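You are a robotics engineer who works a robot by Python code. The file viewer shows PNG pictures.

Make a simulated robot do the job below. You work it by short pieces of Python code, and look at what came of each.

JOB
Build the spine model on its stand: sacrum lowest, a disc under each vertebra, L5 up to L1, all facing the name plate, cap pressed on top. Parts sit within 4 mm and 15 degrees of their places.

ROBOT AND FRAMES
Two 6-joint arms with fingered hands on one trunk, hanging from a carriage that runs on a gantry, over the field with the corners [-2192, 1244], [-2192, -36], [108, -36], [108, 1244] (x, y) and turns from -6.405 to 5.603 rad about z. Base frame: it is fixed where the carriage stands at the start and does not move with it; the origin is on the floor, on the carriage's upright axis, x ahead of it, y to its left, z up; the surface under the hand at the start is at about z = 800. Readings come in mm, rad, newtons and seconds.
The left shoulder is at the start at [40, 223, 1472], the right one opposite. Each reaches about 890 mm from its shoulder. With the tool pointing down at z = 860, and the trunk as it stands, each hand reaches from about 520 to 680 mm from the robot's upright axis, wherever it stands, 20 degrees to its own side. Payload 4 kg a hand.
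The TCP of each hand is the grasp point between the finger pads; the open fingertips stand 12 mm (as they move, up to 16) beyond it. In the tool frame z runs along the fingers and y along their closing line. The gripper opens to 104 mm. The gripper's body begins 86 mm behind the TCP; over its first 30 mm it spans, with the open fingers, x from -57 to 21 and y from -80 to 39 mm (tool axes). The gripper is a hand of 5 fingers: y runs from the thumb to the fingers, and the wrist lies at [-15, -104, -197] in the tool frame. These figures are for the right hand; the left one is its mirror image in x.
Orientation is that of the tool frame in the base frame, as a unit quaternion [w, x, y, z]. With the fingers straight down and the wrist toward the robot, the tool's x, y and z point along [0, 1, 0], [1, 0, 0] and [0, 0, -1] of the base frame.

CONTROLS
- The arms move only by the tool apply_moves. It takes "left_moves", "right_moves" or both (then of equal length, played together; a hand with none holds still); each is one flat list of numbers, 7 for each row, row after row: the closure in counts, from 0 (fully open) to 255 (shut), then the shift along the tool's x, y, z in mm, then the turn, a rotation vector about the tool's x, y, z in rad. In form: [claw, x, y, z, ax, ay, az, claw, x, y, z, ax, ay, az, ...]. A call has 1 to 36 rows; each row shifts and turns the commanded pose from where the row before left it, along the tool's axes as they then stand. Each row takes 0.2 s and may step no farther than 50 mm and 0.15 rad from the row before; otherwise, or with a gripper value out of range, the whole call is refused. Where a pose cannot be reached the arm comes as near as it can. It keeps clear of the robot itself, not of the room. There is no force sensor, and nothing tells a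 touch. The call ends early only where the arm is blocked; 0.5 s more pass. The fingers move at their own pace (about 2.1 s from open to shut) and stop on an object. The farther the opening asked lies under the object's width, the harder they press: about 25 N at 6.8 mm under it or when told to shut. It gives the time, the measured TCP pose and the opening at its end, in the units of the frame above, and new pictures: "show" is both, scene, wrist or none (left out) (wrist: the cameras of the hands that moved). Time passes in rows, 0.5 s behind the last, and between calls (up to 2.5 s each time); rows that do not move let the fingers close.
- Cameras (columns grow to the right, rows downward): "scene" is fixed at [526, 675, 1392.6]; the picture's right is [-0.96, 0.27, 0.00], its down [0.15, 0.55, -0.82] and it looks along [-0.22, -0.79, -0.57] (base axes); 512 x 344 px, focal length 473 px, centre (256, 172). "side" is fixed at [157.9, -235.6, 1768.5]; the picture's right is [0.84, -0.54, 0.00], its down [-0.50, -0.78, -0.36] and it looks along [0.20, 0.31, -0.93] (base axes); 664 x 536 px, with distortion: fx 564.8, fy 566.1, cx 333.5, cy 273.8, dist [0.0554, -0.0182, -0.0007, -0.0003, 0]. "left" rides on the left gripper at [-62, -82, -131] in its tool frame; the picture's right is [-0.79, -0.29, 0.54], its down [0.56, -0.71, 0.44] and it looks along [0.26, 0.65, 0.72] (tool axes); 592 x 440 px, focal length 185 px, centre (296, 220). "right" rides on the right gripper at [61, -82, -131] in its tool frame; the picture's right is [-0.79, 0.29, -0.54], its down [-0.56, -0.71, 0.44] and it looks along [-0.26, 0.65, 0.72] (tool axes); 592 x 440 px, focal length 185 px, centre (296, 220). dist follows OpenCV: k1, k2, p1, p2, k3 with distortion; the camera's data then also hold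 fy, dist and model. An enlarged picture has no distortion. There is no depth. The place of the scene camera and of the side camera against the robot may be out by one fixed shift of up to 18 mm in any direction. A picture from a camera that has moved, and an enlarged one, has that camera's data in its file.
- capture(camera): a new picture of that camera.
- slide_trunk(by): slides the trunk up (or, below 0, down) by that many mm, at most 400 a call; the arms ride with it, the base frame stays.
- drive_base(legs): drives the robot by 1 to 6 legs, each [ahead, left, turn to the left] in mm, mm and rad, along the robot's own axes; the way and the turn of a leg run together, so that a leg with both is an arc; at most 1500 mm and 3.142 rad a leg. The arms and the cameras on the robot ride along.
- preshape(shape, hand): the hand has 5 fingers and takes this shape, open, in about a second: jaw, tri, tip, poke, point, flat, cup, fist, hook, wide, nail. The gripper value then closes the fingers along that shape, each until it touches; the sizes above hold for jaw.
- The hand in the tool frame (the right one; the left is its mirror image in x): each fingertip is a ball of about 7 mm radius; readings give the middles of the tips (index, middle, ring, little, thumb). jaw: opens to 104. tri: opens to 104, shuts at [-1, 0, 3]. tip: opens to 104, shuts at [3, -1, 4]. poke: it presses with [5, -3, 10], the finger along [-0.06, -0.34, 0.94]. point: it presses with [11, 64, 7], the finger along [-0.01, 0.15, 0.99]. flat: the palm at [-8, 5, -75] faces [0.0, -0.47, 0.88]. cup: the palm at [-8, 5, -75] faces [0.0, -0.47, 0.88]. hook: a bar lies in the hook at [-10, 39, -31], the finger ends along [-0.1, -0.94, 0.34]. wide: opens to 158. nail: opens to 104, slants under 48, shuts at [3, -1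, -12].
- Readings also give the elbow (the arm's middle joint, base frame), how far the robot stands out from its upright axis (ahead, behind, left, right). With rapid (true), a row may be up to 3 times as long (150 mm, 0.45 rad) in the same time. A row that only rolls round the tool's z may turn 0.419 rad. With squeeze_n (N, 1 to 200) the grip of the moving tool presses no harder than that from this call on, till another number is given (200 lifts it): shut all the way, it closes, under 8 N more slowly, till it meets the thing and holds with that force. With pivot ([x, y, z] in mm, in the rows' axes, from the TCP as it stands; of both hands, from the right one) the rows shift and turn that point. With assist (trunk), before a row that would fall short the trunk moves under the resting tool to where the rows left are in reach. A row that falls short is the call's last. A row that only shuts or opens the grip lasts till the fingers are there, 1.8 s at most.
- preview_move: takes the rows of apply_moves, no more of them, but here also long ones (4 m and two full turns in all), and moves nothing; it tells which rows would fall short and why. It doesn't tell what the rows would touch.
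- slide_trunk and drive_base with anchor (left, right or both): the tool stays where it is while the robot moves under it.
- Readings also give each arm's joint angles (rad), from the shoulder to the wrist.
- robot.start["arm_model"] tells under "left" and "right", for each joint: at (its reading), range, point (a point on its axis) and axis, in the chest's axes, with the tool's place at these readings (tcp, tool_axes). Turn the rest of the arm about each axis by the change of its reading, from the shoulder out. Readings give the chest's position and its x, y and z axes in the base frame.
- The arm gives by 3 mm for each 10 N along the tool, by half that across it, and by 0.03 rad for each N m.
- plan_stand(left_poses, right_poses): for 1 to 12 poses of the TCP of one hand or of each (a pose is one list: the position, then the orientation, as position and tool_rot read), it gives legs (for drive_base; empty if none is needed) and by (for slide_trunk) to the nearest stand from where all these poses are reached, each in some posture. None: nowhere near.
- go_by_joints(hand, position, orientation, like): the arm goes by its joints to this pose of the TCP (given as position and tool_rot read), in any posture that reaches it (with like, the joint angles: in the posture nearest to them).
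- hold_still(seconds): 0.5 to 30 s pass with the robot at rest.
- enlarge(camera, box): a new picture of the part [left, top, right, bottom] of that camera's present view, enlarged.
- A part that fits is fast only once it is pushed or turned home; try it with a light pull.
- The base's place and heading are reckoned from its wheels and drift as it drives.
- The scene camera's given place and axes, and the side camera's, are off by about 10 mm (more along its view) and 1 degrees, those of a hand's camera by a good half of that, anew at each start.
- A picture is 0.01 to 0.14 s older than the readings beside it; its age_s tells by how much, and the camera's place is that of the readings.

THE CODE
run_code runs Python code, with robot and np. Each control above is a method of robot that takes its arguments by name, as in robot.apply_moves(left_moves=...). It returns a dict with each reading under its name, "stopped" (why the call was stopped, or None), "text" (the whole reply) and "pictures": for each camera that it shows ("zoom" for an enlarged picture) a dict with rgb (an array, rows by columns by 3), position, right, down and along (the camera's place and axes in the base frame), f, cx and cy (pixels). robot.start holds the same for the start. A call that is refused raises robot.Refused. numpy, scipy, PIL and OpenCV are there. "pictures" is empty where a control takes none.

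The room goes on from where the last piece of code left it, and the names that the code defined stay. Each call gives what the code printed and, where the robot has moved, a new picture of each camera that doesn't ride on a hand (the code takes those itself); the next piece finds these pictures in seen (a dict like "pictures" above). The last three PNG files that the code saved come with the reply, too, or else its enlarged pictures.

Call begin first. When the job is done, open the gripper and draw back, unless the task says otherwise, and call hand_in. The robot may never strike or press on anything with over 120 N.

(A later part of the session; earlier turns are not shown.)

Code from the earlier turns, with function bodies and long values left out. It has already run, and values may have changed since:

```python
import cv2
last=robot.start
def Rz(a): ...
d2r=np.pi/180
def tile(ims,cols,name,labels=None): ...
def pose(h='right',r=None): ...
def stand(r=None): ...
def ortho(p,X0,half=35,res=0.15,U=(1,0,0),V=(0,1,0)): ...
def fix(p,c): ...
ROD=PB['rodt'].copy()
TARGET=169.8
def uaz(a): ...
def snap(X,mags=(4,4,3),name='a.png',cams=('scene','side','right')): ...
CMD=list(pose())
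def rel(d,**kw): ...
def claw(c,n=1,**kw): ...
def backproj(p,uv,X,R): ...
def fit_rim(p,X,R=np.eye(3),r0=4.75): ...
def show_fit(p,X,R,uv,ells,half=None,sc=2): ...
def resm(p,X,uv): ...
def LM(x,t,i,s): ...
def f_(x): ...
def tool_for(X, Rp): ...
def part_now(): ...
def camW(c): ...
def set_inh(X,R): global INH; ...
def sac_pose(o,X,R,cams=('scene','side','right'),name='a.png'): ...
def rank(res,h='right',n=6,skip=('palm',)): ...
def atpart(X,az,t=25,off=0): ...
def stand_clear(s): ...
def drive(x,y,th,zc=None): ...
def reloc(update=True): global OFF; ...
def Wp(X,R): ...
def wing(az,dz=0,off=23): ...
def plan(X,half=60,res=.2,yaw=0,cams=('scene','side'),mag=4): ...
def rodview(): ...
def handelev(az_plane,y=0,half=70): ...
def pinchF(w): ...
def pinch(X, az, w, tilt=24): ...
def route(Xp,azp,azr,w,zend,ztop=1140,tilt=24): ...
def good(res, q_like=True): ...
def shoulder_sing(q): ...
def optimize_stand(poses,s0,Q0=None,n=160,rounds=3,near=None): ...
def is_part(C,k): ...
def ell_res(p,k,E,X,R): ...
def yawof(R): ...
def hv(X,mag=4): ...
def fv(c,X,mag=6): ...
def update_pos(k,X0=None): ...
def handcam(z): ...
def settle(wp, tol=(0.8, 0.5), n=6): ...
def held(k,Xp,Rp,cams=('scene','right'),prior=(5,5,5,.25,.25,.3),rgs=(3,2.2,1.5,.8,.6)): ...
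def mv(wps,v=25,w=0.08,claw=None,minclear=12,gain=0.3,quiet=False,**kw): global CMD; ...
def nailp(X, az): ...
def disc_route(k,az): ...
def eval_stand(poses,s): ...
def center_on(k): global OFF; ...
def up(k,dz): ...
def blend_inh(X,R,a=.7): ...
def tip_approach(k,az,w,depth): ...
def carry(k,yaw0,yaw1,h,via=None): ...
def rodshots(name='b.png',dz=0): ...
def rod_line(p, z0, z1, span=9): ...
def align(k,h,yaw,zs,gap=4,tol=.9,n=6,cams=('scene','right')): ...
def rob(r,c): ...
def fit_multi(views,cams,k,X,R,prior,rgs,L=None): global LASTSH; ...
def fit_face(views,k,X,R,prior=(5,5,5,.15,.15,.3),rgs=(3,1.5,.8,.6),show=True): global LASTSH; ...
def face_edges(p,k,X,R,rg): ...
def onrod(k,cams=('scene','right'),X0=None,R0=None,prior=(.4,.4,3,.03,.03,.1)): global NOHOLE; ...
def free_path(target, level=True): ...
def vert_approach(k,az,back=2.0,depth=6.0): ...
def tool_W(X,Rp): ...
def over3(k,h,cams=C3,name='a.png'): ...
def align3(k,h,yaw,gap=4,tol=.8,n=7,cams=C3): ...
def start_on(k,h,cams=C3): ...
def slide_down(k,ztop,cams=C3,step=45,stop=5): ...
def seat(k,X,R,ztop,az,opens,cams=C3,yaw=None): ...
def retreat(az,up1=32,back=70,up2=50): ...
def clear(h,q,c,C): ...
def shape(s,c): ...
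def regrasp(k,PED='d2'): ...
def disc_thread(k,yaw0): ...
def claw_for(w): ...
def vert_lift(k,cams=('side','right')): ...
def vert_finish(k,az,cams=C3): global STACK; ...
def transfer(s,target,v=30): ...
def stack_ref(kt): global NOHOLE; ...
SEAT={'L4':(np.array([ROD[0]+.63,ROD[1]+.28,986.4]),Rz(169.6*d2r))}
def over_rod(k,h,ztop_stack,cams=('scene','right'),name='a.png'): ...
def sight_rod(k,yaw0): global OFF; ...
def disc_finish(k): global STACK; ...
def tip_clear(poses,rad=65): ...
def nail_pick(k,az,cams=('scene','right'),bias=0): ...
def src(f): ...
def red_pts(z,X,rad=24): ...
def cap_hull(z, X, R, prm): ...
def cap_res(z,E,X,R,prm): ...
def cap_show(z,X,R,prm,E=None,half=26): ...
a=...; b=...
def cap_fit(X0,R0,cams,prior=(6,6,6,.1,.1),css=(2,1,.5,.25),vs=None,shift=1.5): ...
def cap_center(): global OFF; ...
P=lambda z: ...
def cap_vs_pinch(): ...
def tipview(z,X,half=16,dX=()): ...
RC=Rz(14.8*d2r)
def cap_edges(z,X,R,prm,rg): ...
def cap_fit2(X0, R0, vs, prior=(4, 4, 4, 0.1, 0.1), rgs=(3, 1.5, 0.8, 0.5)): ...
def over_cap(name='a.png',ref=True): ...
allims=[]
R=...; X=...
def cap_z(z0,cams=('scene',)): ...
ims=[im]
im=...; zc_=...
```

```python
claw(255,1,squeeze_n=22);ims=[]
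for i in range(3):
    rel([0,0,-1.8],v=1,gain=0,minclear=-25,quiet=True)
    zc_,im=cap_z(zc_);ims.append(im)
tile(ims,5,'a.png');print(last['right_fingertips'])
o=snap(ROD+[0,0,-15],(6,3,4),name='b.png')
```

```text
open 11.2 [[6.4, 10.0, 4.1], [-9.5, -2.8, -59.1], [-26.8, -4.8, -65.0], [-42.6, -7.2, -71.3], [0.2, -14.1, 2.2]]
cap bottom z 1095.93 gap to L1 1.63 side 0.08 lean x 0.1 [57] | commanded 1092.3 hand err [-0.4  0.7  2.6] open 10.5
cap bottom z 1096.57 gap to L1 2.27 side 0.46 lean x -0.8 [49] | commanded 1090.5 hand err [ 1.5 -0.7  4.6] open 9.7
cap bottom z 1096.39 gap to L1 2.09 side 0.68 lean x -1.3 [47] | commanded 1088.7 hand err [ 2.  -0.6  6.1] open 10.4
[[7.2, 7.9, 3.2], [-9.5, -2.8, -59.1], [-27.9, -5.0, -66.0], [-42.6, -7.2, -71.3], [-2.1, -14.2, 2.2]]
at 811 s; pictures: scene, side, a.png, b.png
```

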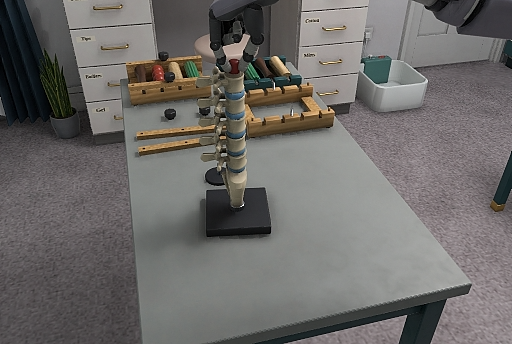

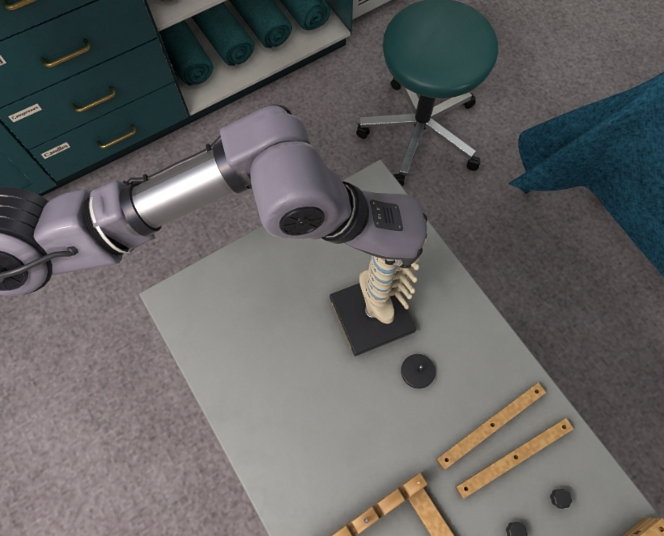

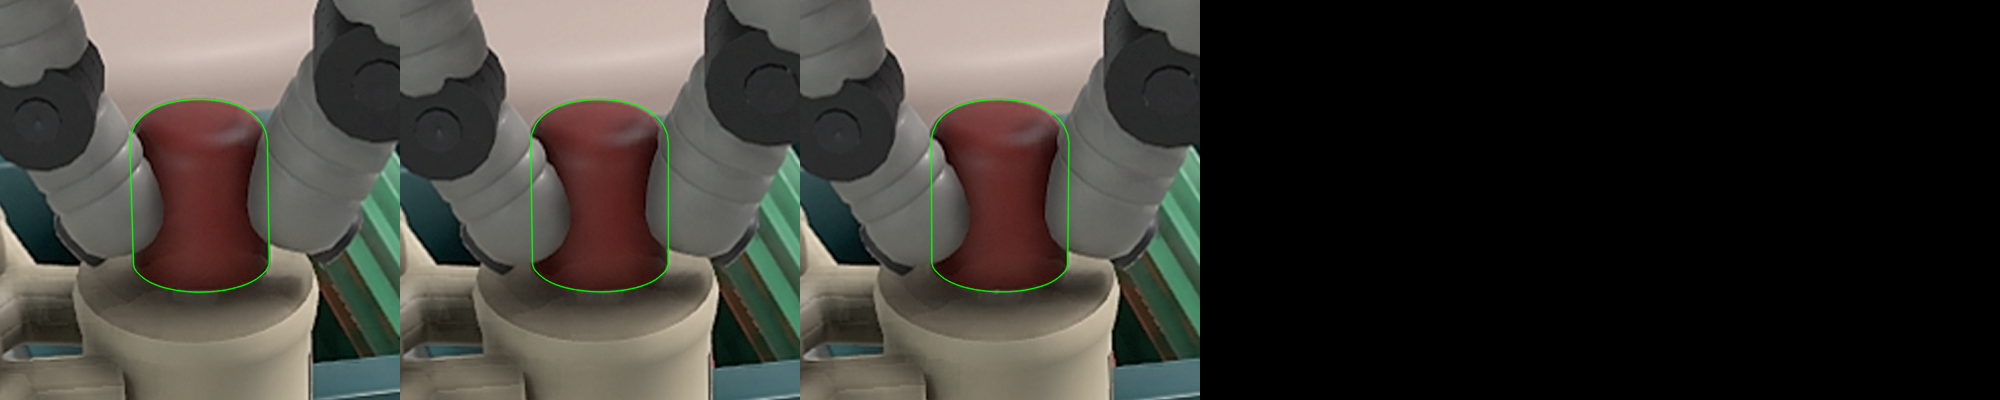

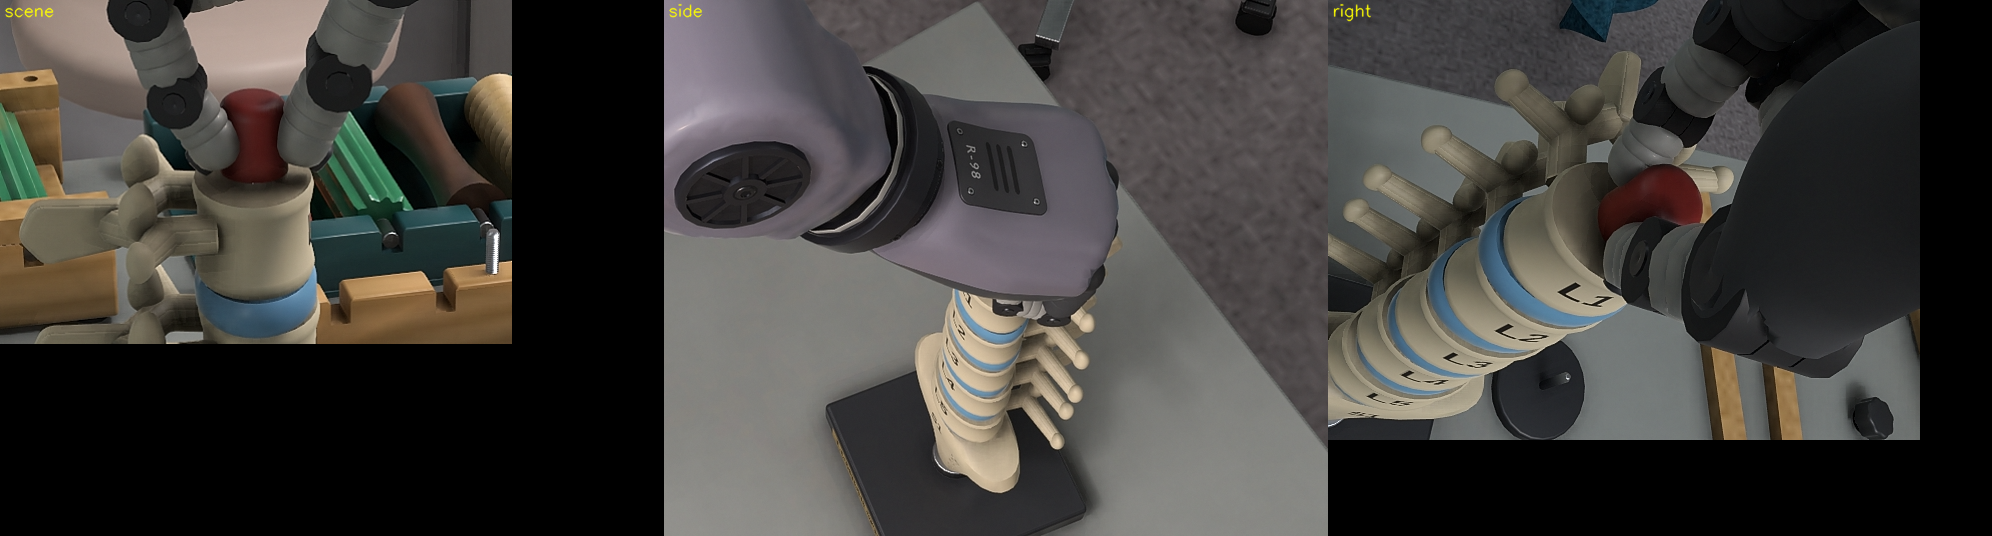

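```python
rel([0,0,4],v=1.5,gain=0,minclear=-25,quiet=True)
claw(255,1,squeeze_n=8)
rel([0,0,2.5],v=1.5,gain=0,minclear=-25,quiet=True)
z1,im1=cap_z(zc_)
claw(195);claw(180)
z2,im2=cap_z(z1)
tile([im1,im2],5,'a.png')
o=snap(ROD+[0,0,-15],(6,3,4),name='b.png')
```

```text
open 10.3 [[6.1, 9.2, 3.8], [-9.5, -2.8, -59.1], [-27.9, -5.0, -66.0], [-42.6, -7.2, -71.3], [1.0, -13.3, 2.0]]
cap bottom z 1096.02 gap to L1 1.72 side 0.17 lean x 0.0 [65] | commanded 1095.2 hand err [ 0.2 -1.2  0.9] open 12.0
open 23.3 [[6.9, 17.6, 3.7], [-9.9, -4.1, -48.0], [-25.8, -7.4, -56.5], [-42.5, -9.8, -63.1], [0.6, -20.2, 3.0]]
open 28.5 [[7.3, 20.7, 3.7], [-10.1, -4.2, -47.3], [-25.8, -7.4, -56.5], [-43.0, -10.0, -61.6], [-0.4, -22.9, 3.3]]
cap bottom z 1096.01 gap to L1 1.71 side 0.13 lean x -0.2 [89] | commanded 1095.2 hand err [-0.2 -0.3  0.3] open 28.5
at 815 s; pictures: scene, side, a.png, b.png
```

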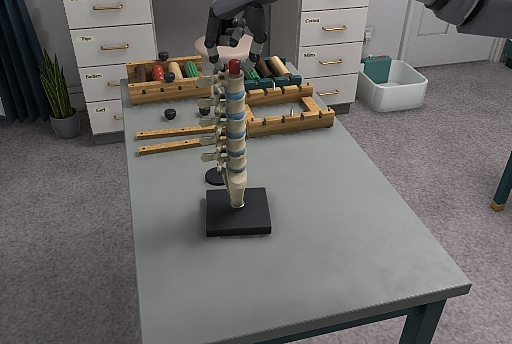

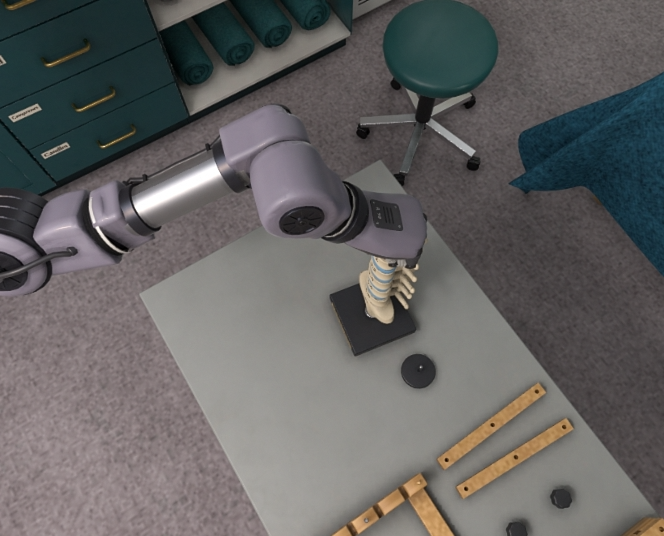

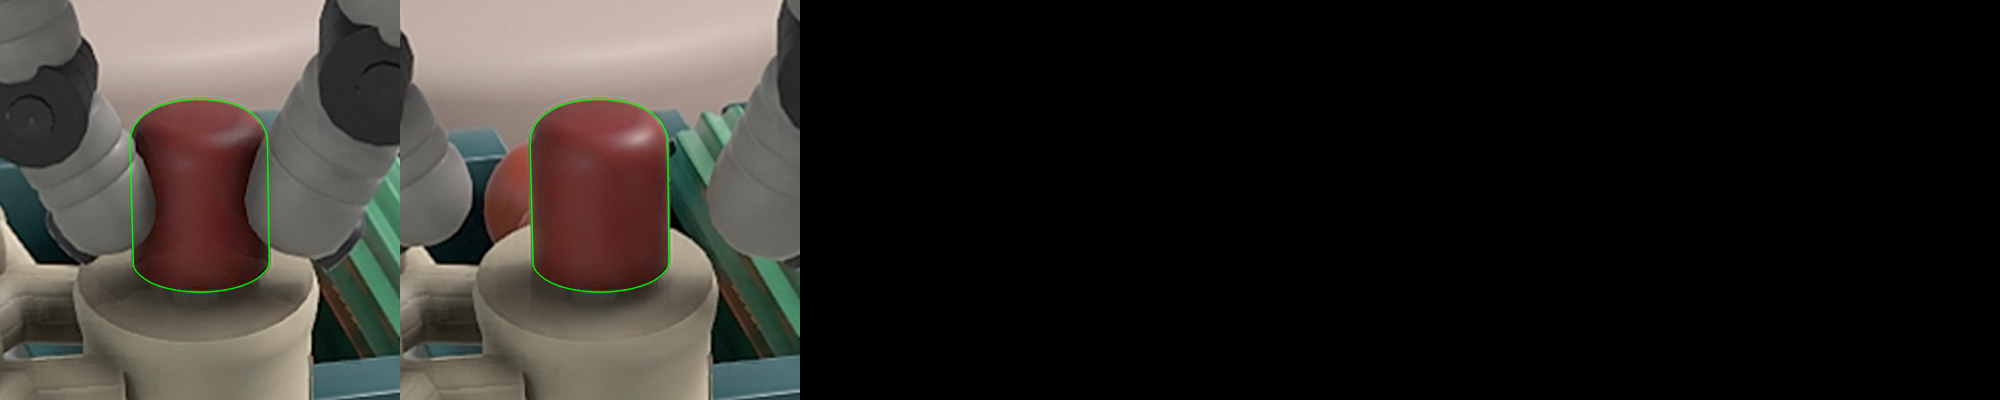

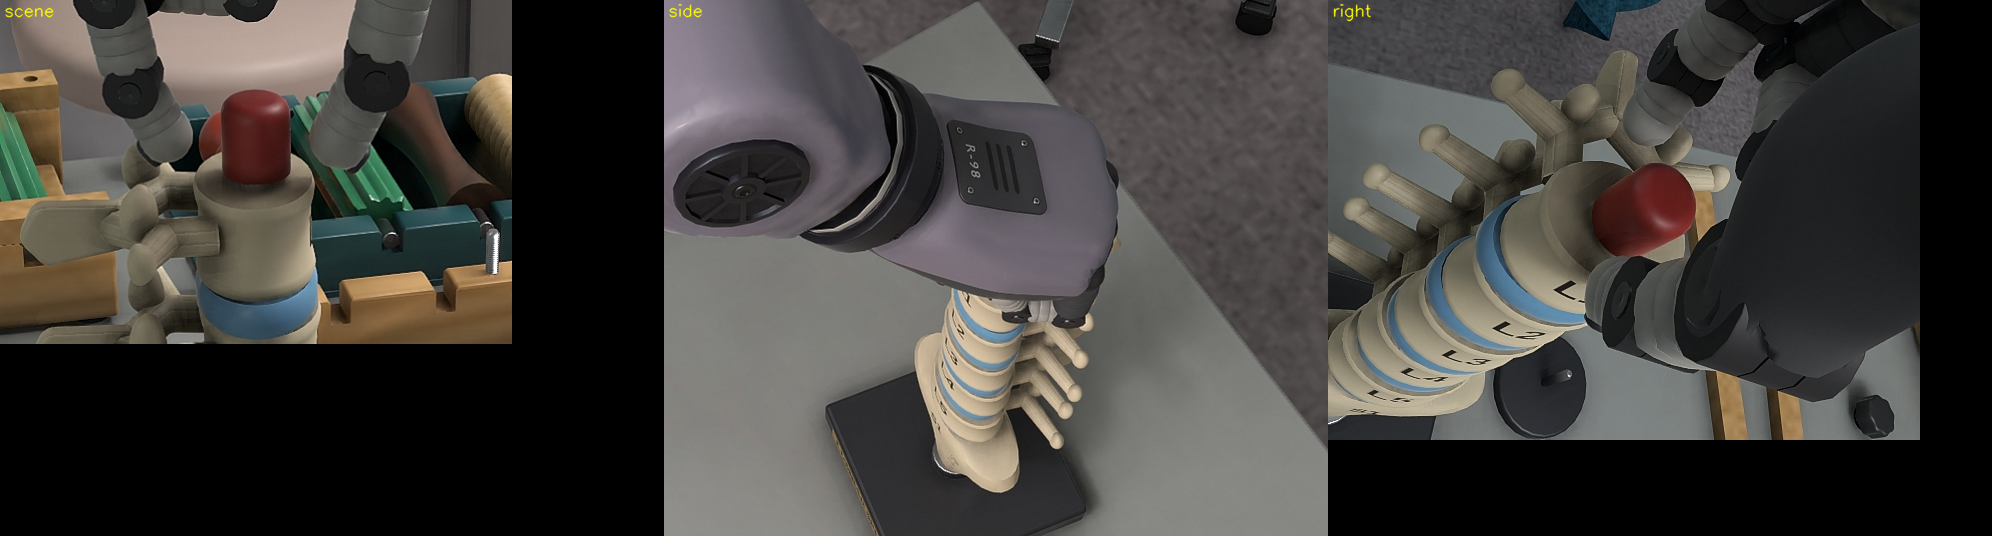

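```python
claw(255,3,squeeze_n=2)
z1,im1=cap_z(z2)
rel([0,0,4.5],v=1,gain=0,minclear=-25,quiet=True)
z3,im2=cap_z(z1+1)
tile([im1,im2],5,'a.png')
```

```text
open 12.7 [[6.0, 11.6, 4.6], [-10.0, -4.2, -51.3], [-26.4, -7.1, -58.6], [-42.0, -9.2, -65.3], [-0.1, -16.3, 2.8]]
cap bottom z 1096.02 gap to L1 1.72 side 0.13 lean x 0.2 [64] | commanded 1095.2 hand err [-0.2 -0.1 -0. ] open 12.7
cap bottom z 1095.99 gap to L1 1.69 side 0.15 lean x -0.0 [78] | commanded 1099.7 hand err [ 1.1  0.2 -1.4] open 13.2
at 818 s; pictures: scene, side, a.png
```

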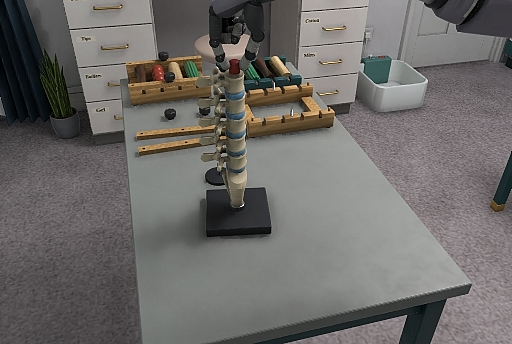

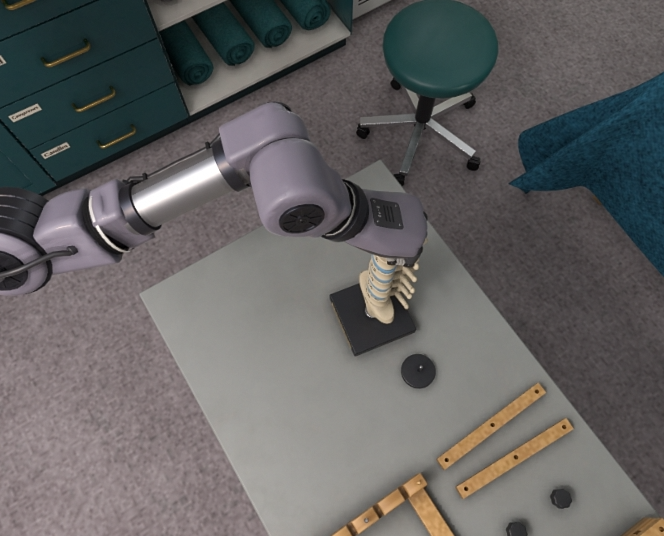

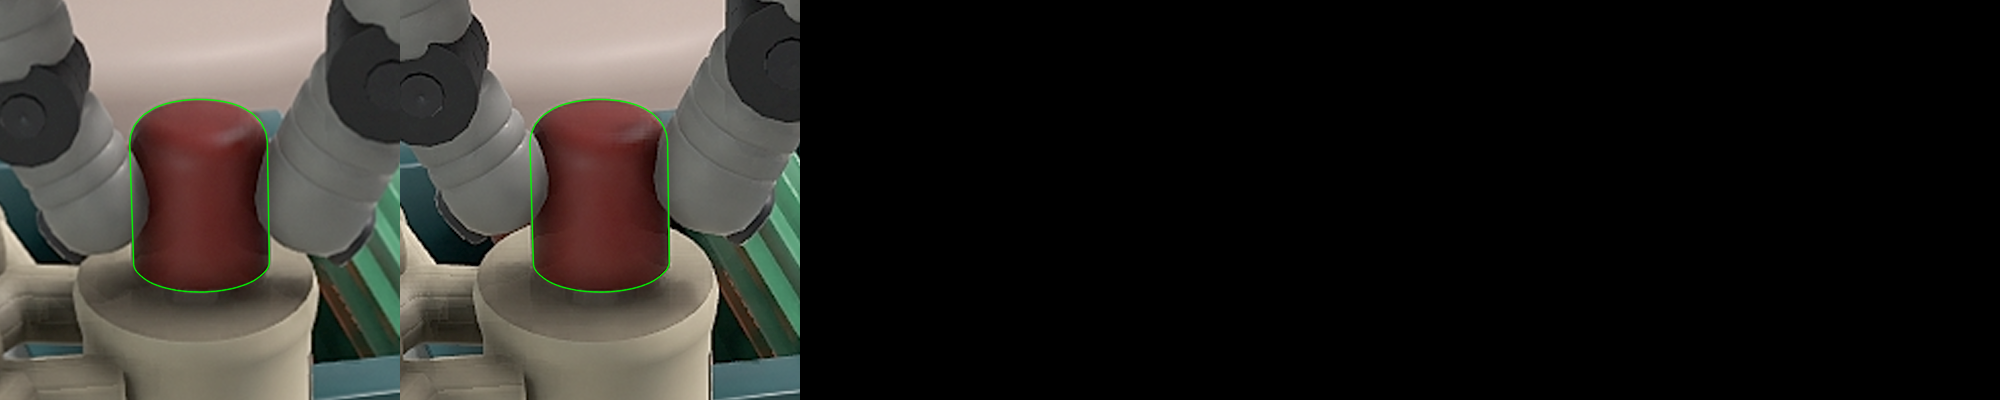

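```python
claw(195);claw(165)
rel([0,0,60],v=8,gain=0,minclear=-25,quiet=True)
claw(0,1,squeeze_n=200)
p,Rt=CMD
mv([(p+[-170,60,0],Rt),(p+[-200,70,-60],Rt)],v=20,minclear=0)
z4,im=cap_z(z3,('scene','side'))
c0=np.r_[ROD[:2],960]
a=fv('scene',c0,1.8);b=fv('side',c0,3.5)
P=handcam(fix(robot.capture(camera='right')['pictures']['right'],'right'))
tile([a['rgb'],b['rgb'],P['rgb']],3,'a.png')
tile([hv(np.r_[ROD[:2],1030],4)['rgb'],hv(np.r_[ROD[:2]-[25,0],870],4)['rgb'],im],3,'b.png')
```

```text
open 23.6 [[6.3, 17.9, 3.6], [-9.8, -4.1, -47.4], [-25.7, -7.1, -55.9], [-41.9, -10.7, -62.9], [0.4, -21.6, 3.2]]
open 34.6 [[7.9, 24.3, 4.0], [-9.8, -4.1, -47.4], [-25.3, -6.7, -55.0], [-42.4, -9.6, -62.3], [-0.5, -25.9, 3.0]]
open 104.0 [[11.6, 57.6, 3.1], [-9.8, -4.1, -47.4], [-25.3, -6.7, -55.0], [-42.4, -9.6, -62.3], [-0.8, -58.7, 2.3]]
check {'ok': False, 'i': 8, 'n': 14, 'q': array([-0.23,  1.37,  0.  ,  2.13,  0.77, -1.01,  0.94])}
Traceback (most recent call last):
  File "code134", line 5, in <module>
    mv([(p+[-170,60,0],Rt),(p+[-200,70,-60],Rt)],v=20,minclear=0)
    ~~^^^^^^^^^^^^^^^^^^^^^^^^^^^^^^^^^^^^^^^^^^^^^^^^^^^^^^^^^^^
  File "code51", line 6, in mv
    print('check',ck);raise RuntimeError('path not ok')
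                      ^^^^^^^^^^^^^^^^^^^^^^^^^^^^^^^^^
RuntimeError: path not ok
at 824 s; pictures: scene, side
```

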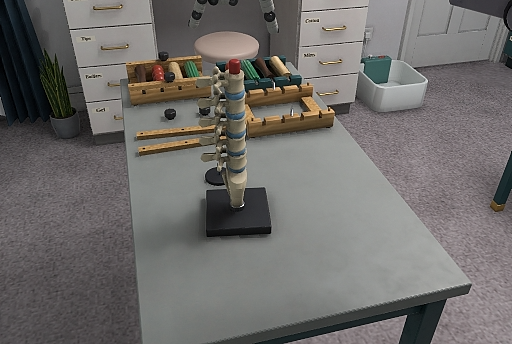

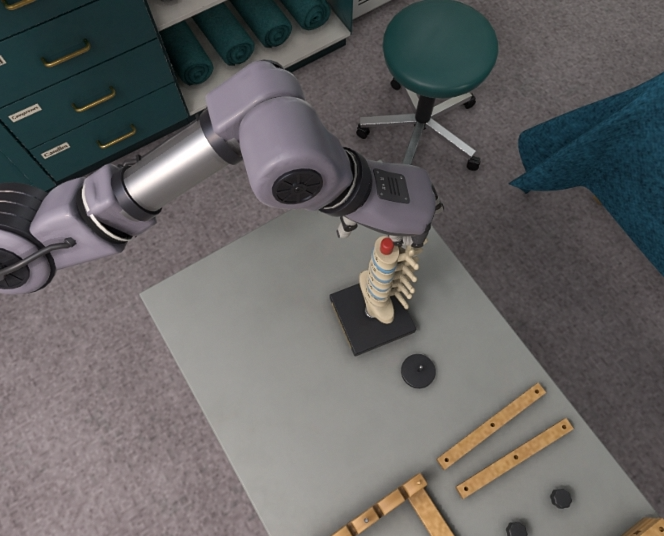

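```python
rel([0,0,25],v=12,minclear=0,quiet=True)
s=stand();drive(s[0]-240,s[1]-30,s[2],1340)
z4,im=cap_z(z3,('scene','side'))
c0=np.r_[ROD[:2],960]
a=fv('scene',c0,1.8);b=fv('side',c0,3.5)
P=handcam(fix(robot.capture(camera='right')['pictures']['right'],'right'))
tile([a['rgb'],b['rgb'],P['rgb']],3,'a.png')
tile([hv(np.r_[ROD[:2],1030],5)['rgb'],hv(np.r_[ROD[:2]-[25,0],870],5)['rgb'],im],3,'b.png')
```

```text
stand [-414.3   563.     -0.11 1341.2 ] clear 49 tcp [ 146.9  -42.3 1089.2]
cap bottom z 1096.08 gap to L1 1.78 side -0.02 lean x 0.5 [85, 110] | commanded 1073.9 hand err [0. 0. 0.] open 104.0
at 829 s; pictures: scene, side, a.png, b.png
```

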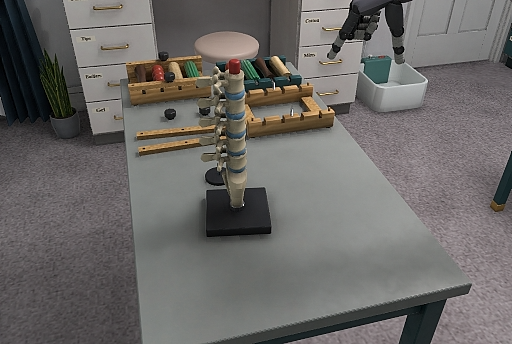

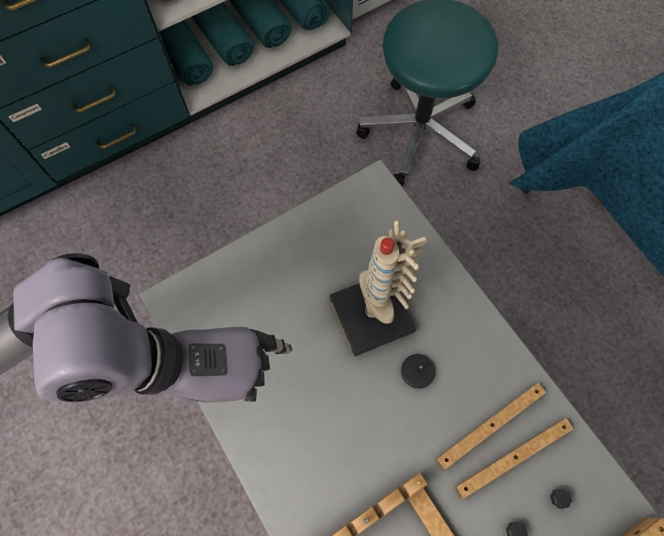

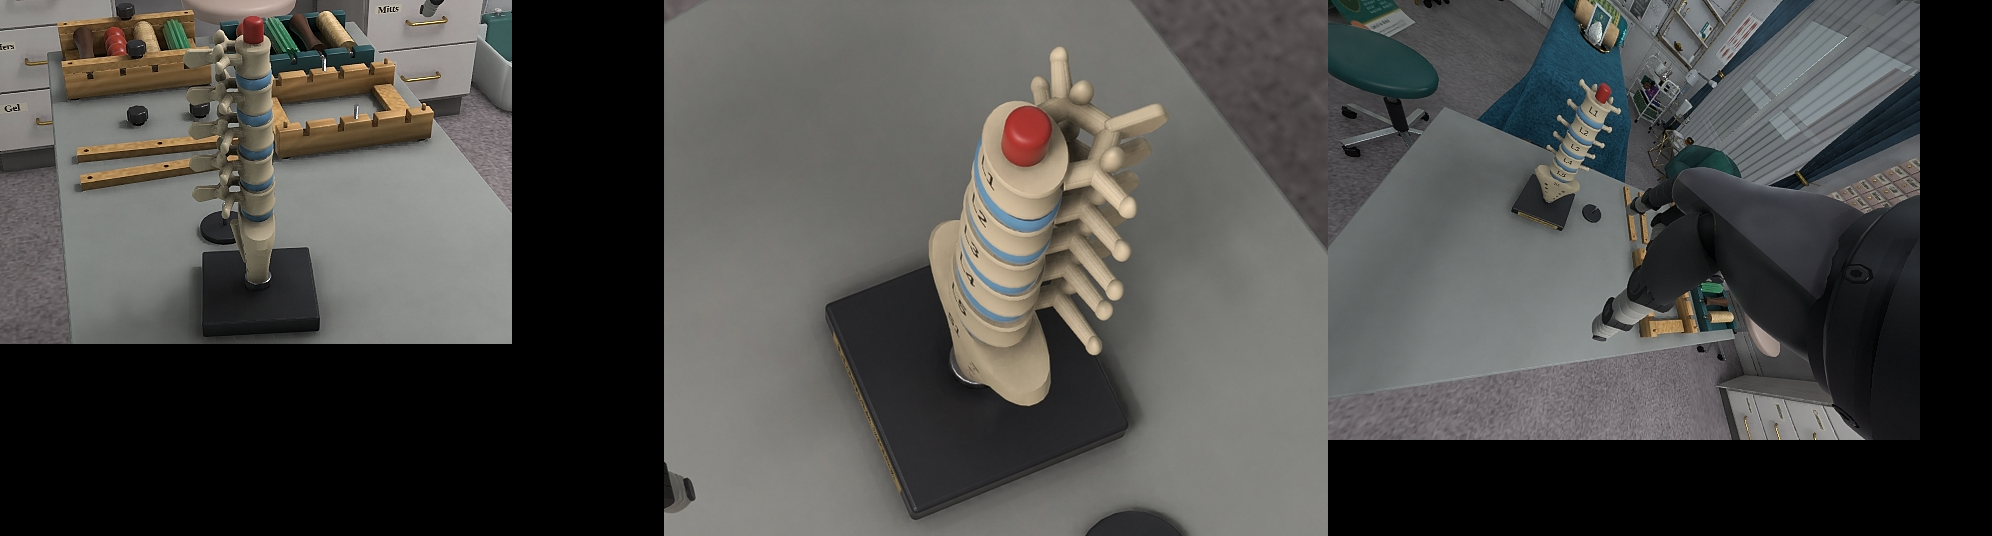

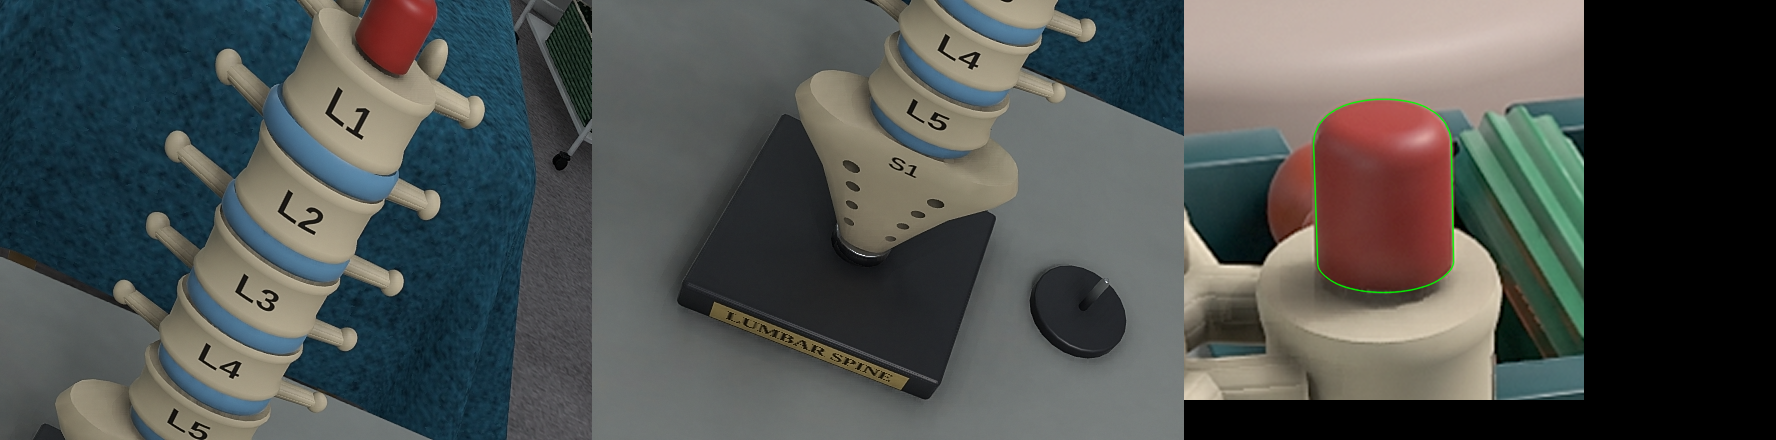

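```python
S0=robot.start['pictures'];out=[]
for c in ('scene','side'):
    if c in S0:
        n=robot.capture(camera=c)['pictures'][c]['rgb'];d=np.abs(cv2.GaussianBlur(n,(0,0),1).astype(int)-cv2.GaussianBlur(S0[c]['rgb'],(0,0),1)).max(2)
        out+=[S0[c]['rgb'],n,np.repeat(np.clip(d*4,0,255).astype(np.uint8)[...,None],3,2)]
tile(out,3,'a.png')
# heading from the two side processes of each vertebra, as the front camera sees them against the plate direction
zf=hv(np.r_[ROD[:2],985],2.2)
fr=ortho(zf,np.r_[ROD[:2],985]-30*uaz(TARGET),half=150,res=.4,U=tuple(uaz(TARGET+90)),V=(0,0,1))
zs=fv('side',np.r_[ROD[:2],1000],4);ims=[]
for k,zt in (('L5',950.4),('L4',986.4),('L3',1022.4),('L2',1058.3),('L1',1094.3)):
    U=uaz(TARGET+90);o_=ortho(hv(np.r_[ROD[:2],zt-13],6),np.r_[ROD[:2],zt-13]+15*uaz(TARGET),half=32,res=.17,U=tuple(U),V=(0,0,1)).copy()
    ims.append(o_)
tile(ims,5,'b.png');tile([fr],1,'c.png')
X,R,im=onrod('L1',cams=('scene','side'),X0=[*ROD[:2],1094.2],R0=Rz(TARGET*d2r))
```

```text
L1 top z 1094.3 (expected 1094.2) xy [ 0.78 -0.48] lean [0.2 0.1] yaw 168.6 [72, 82, array([0., 0., 0.])]
at 829 s; pictures: a.png, b.png, c.png
```

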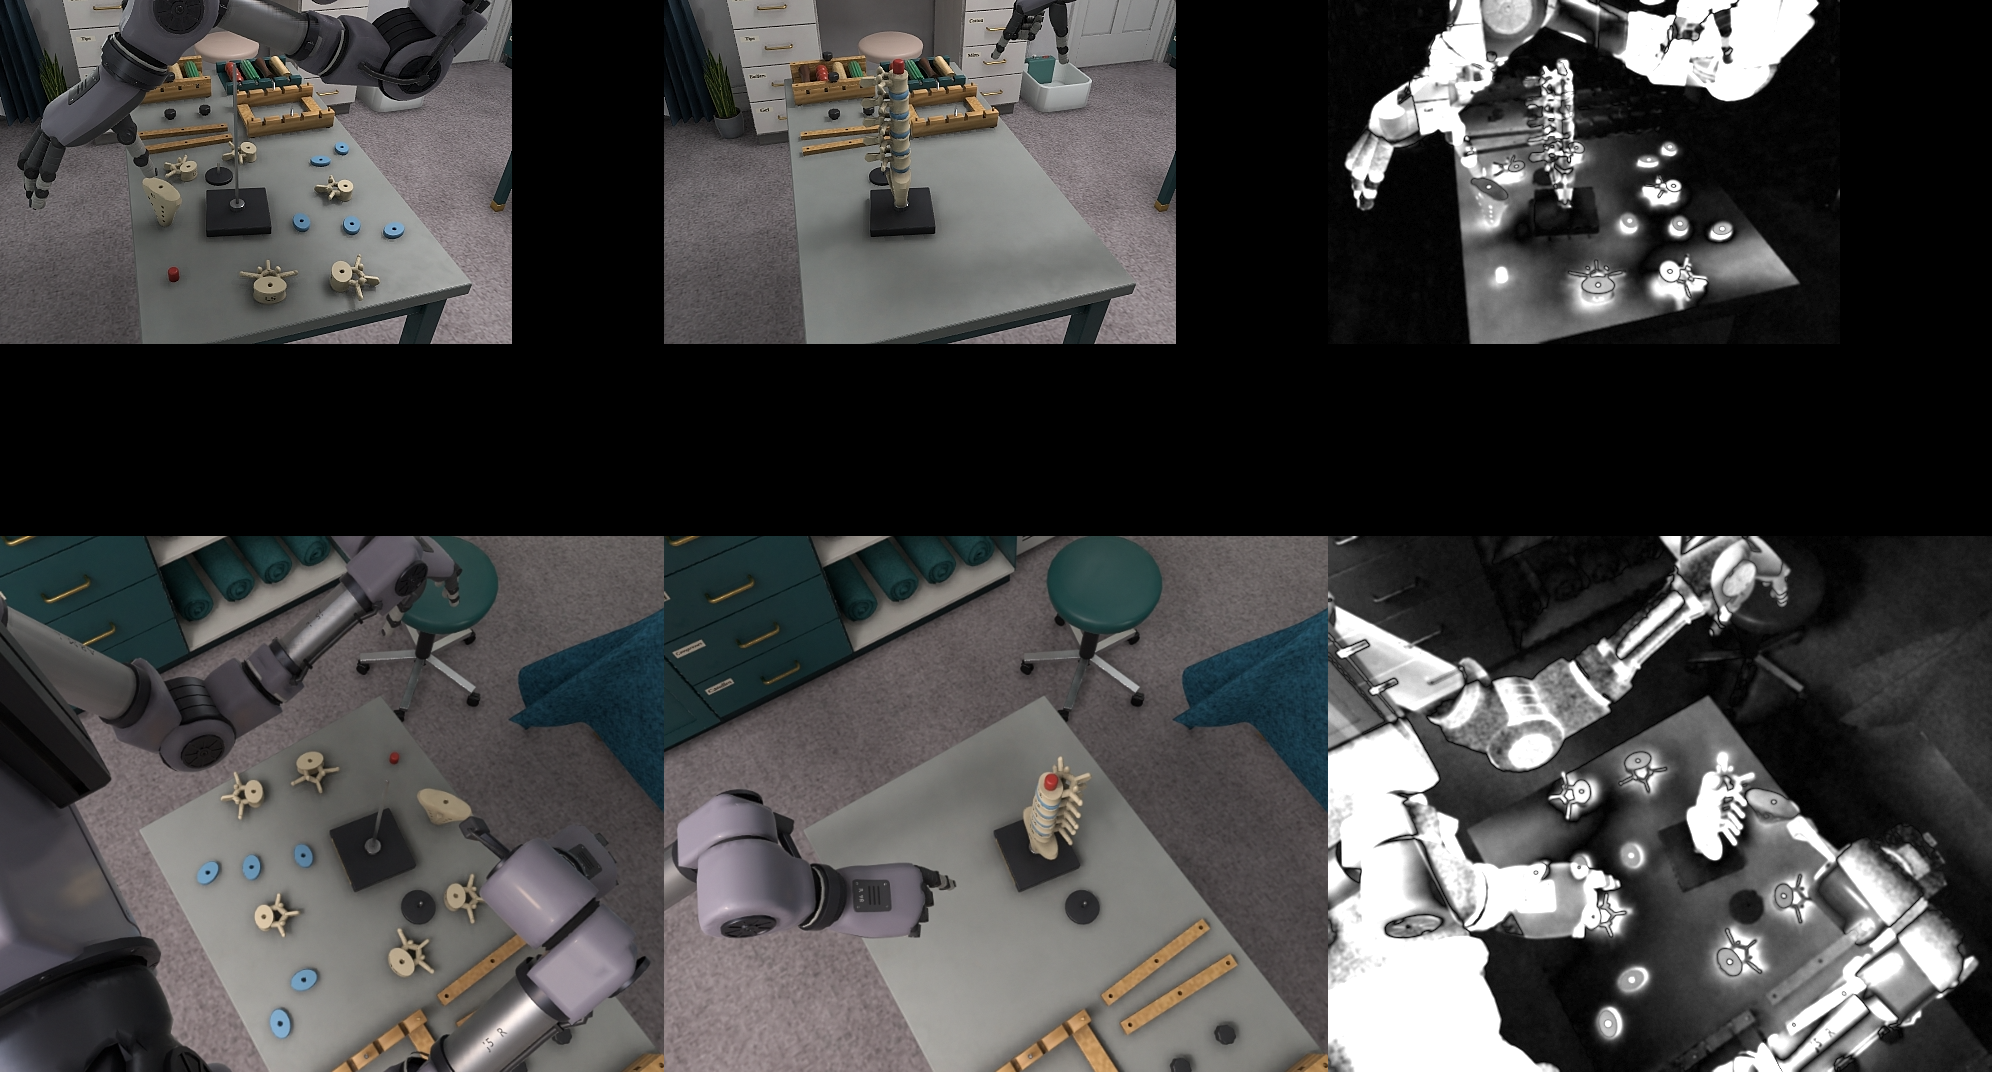

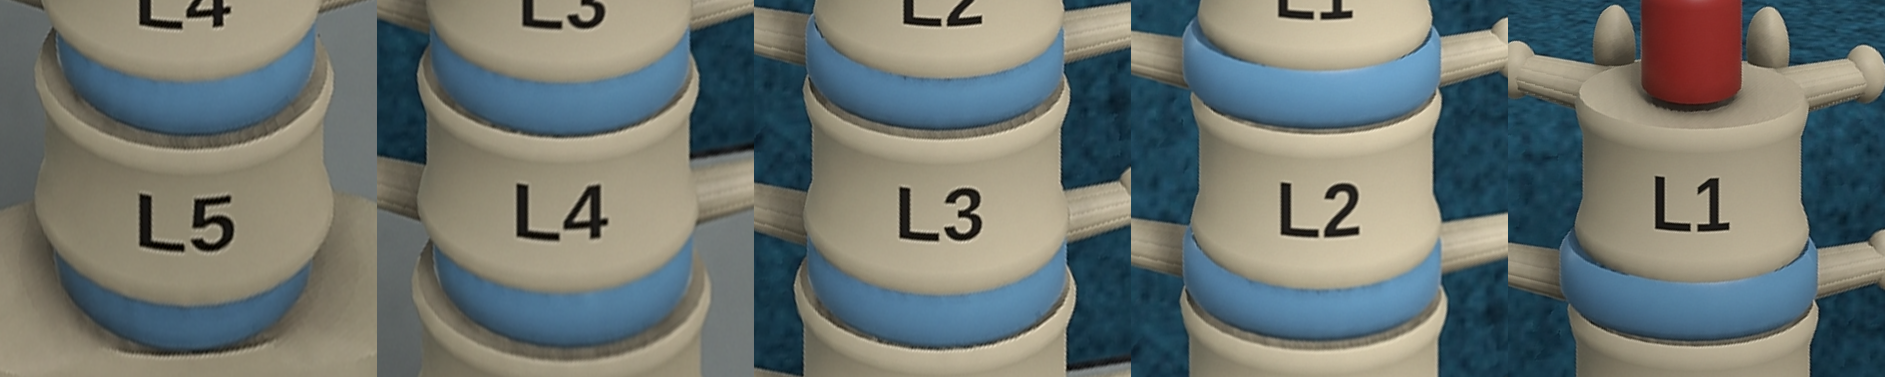

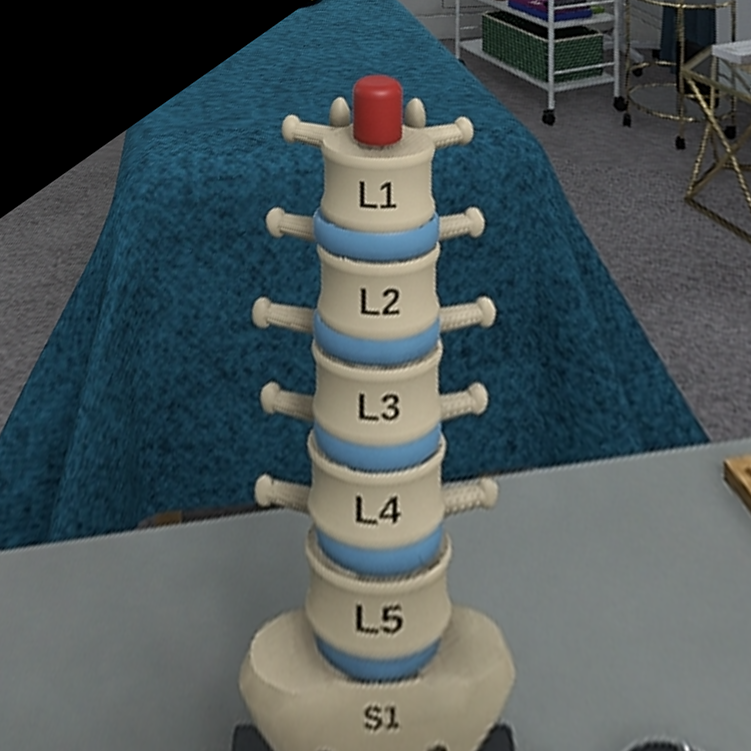

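Request:
hand_in()

```text
Handed in.
```

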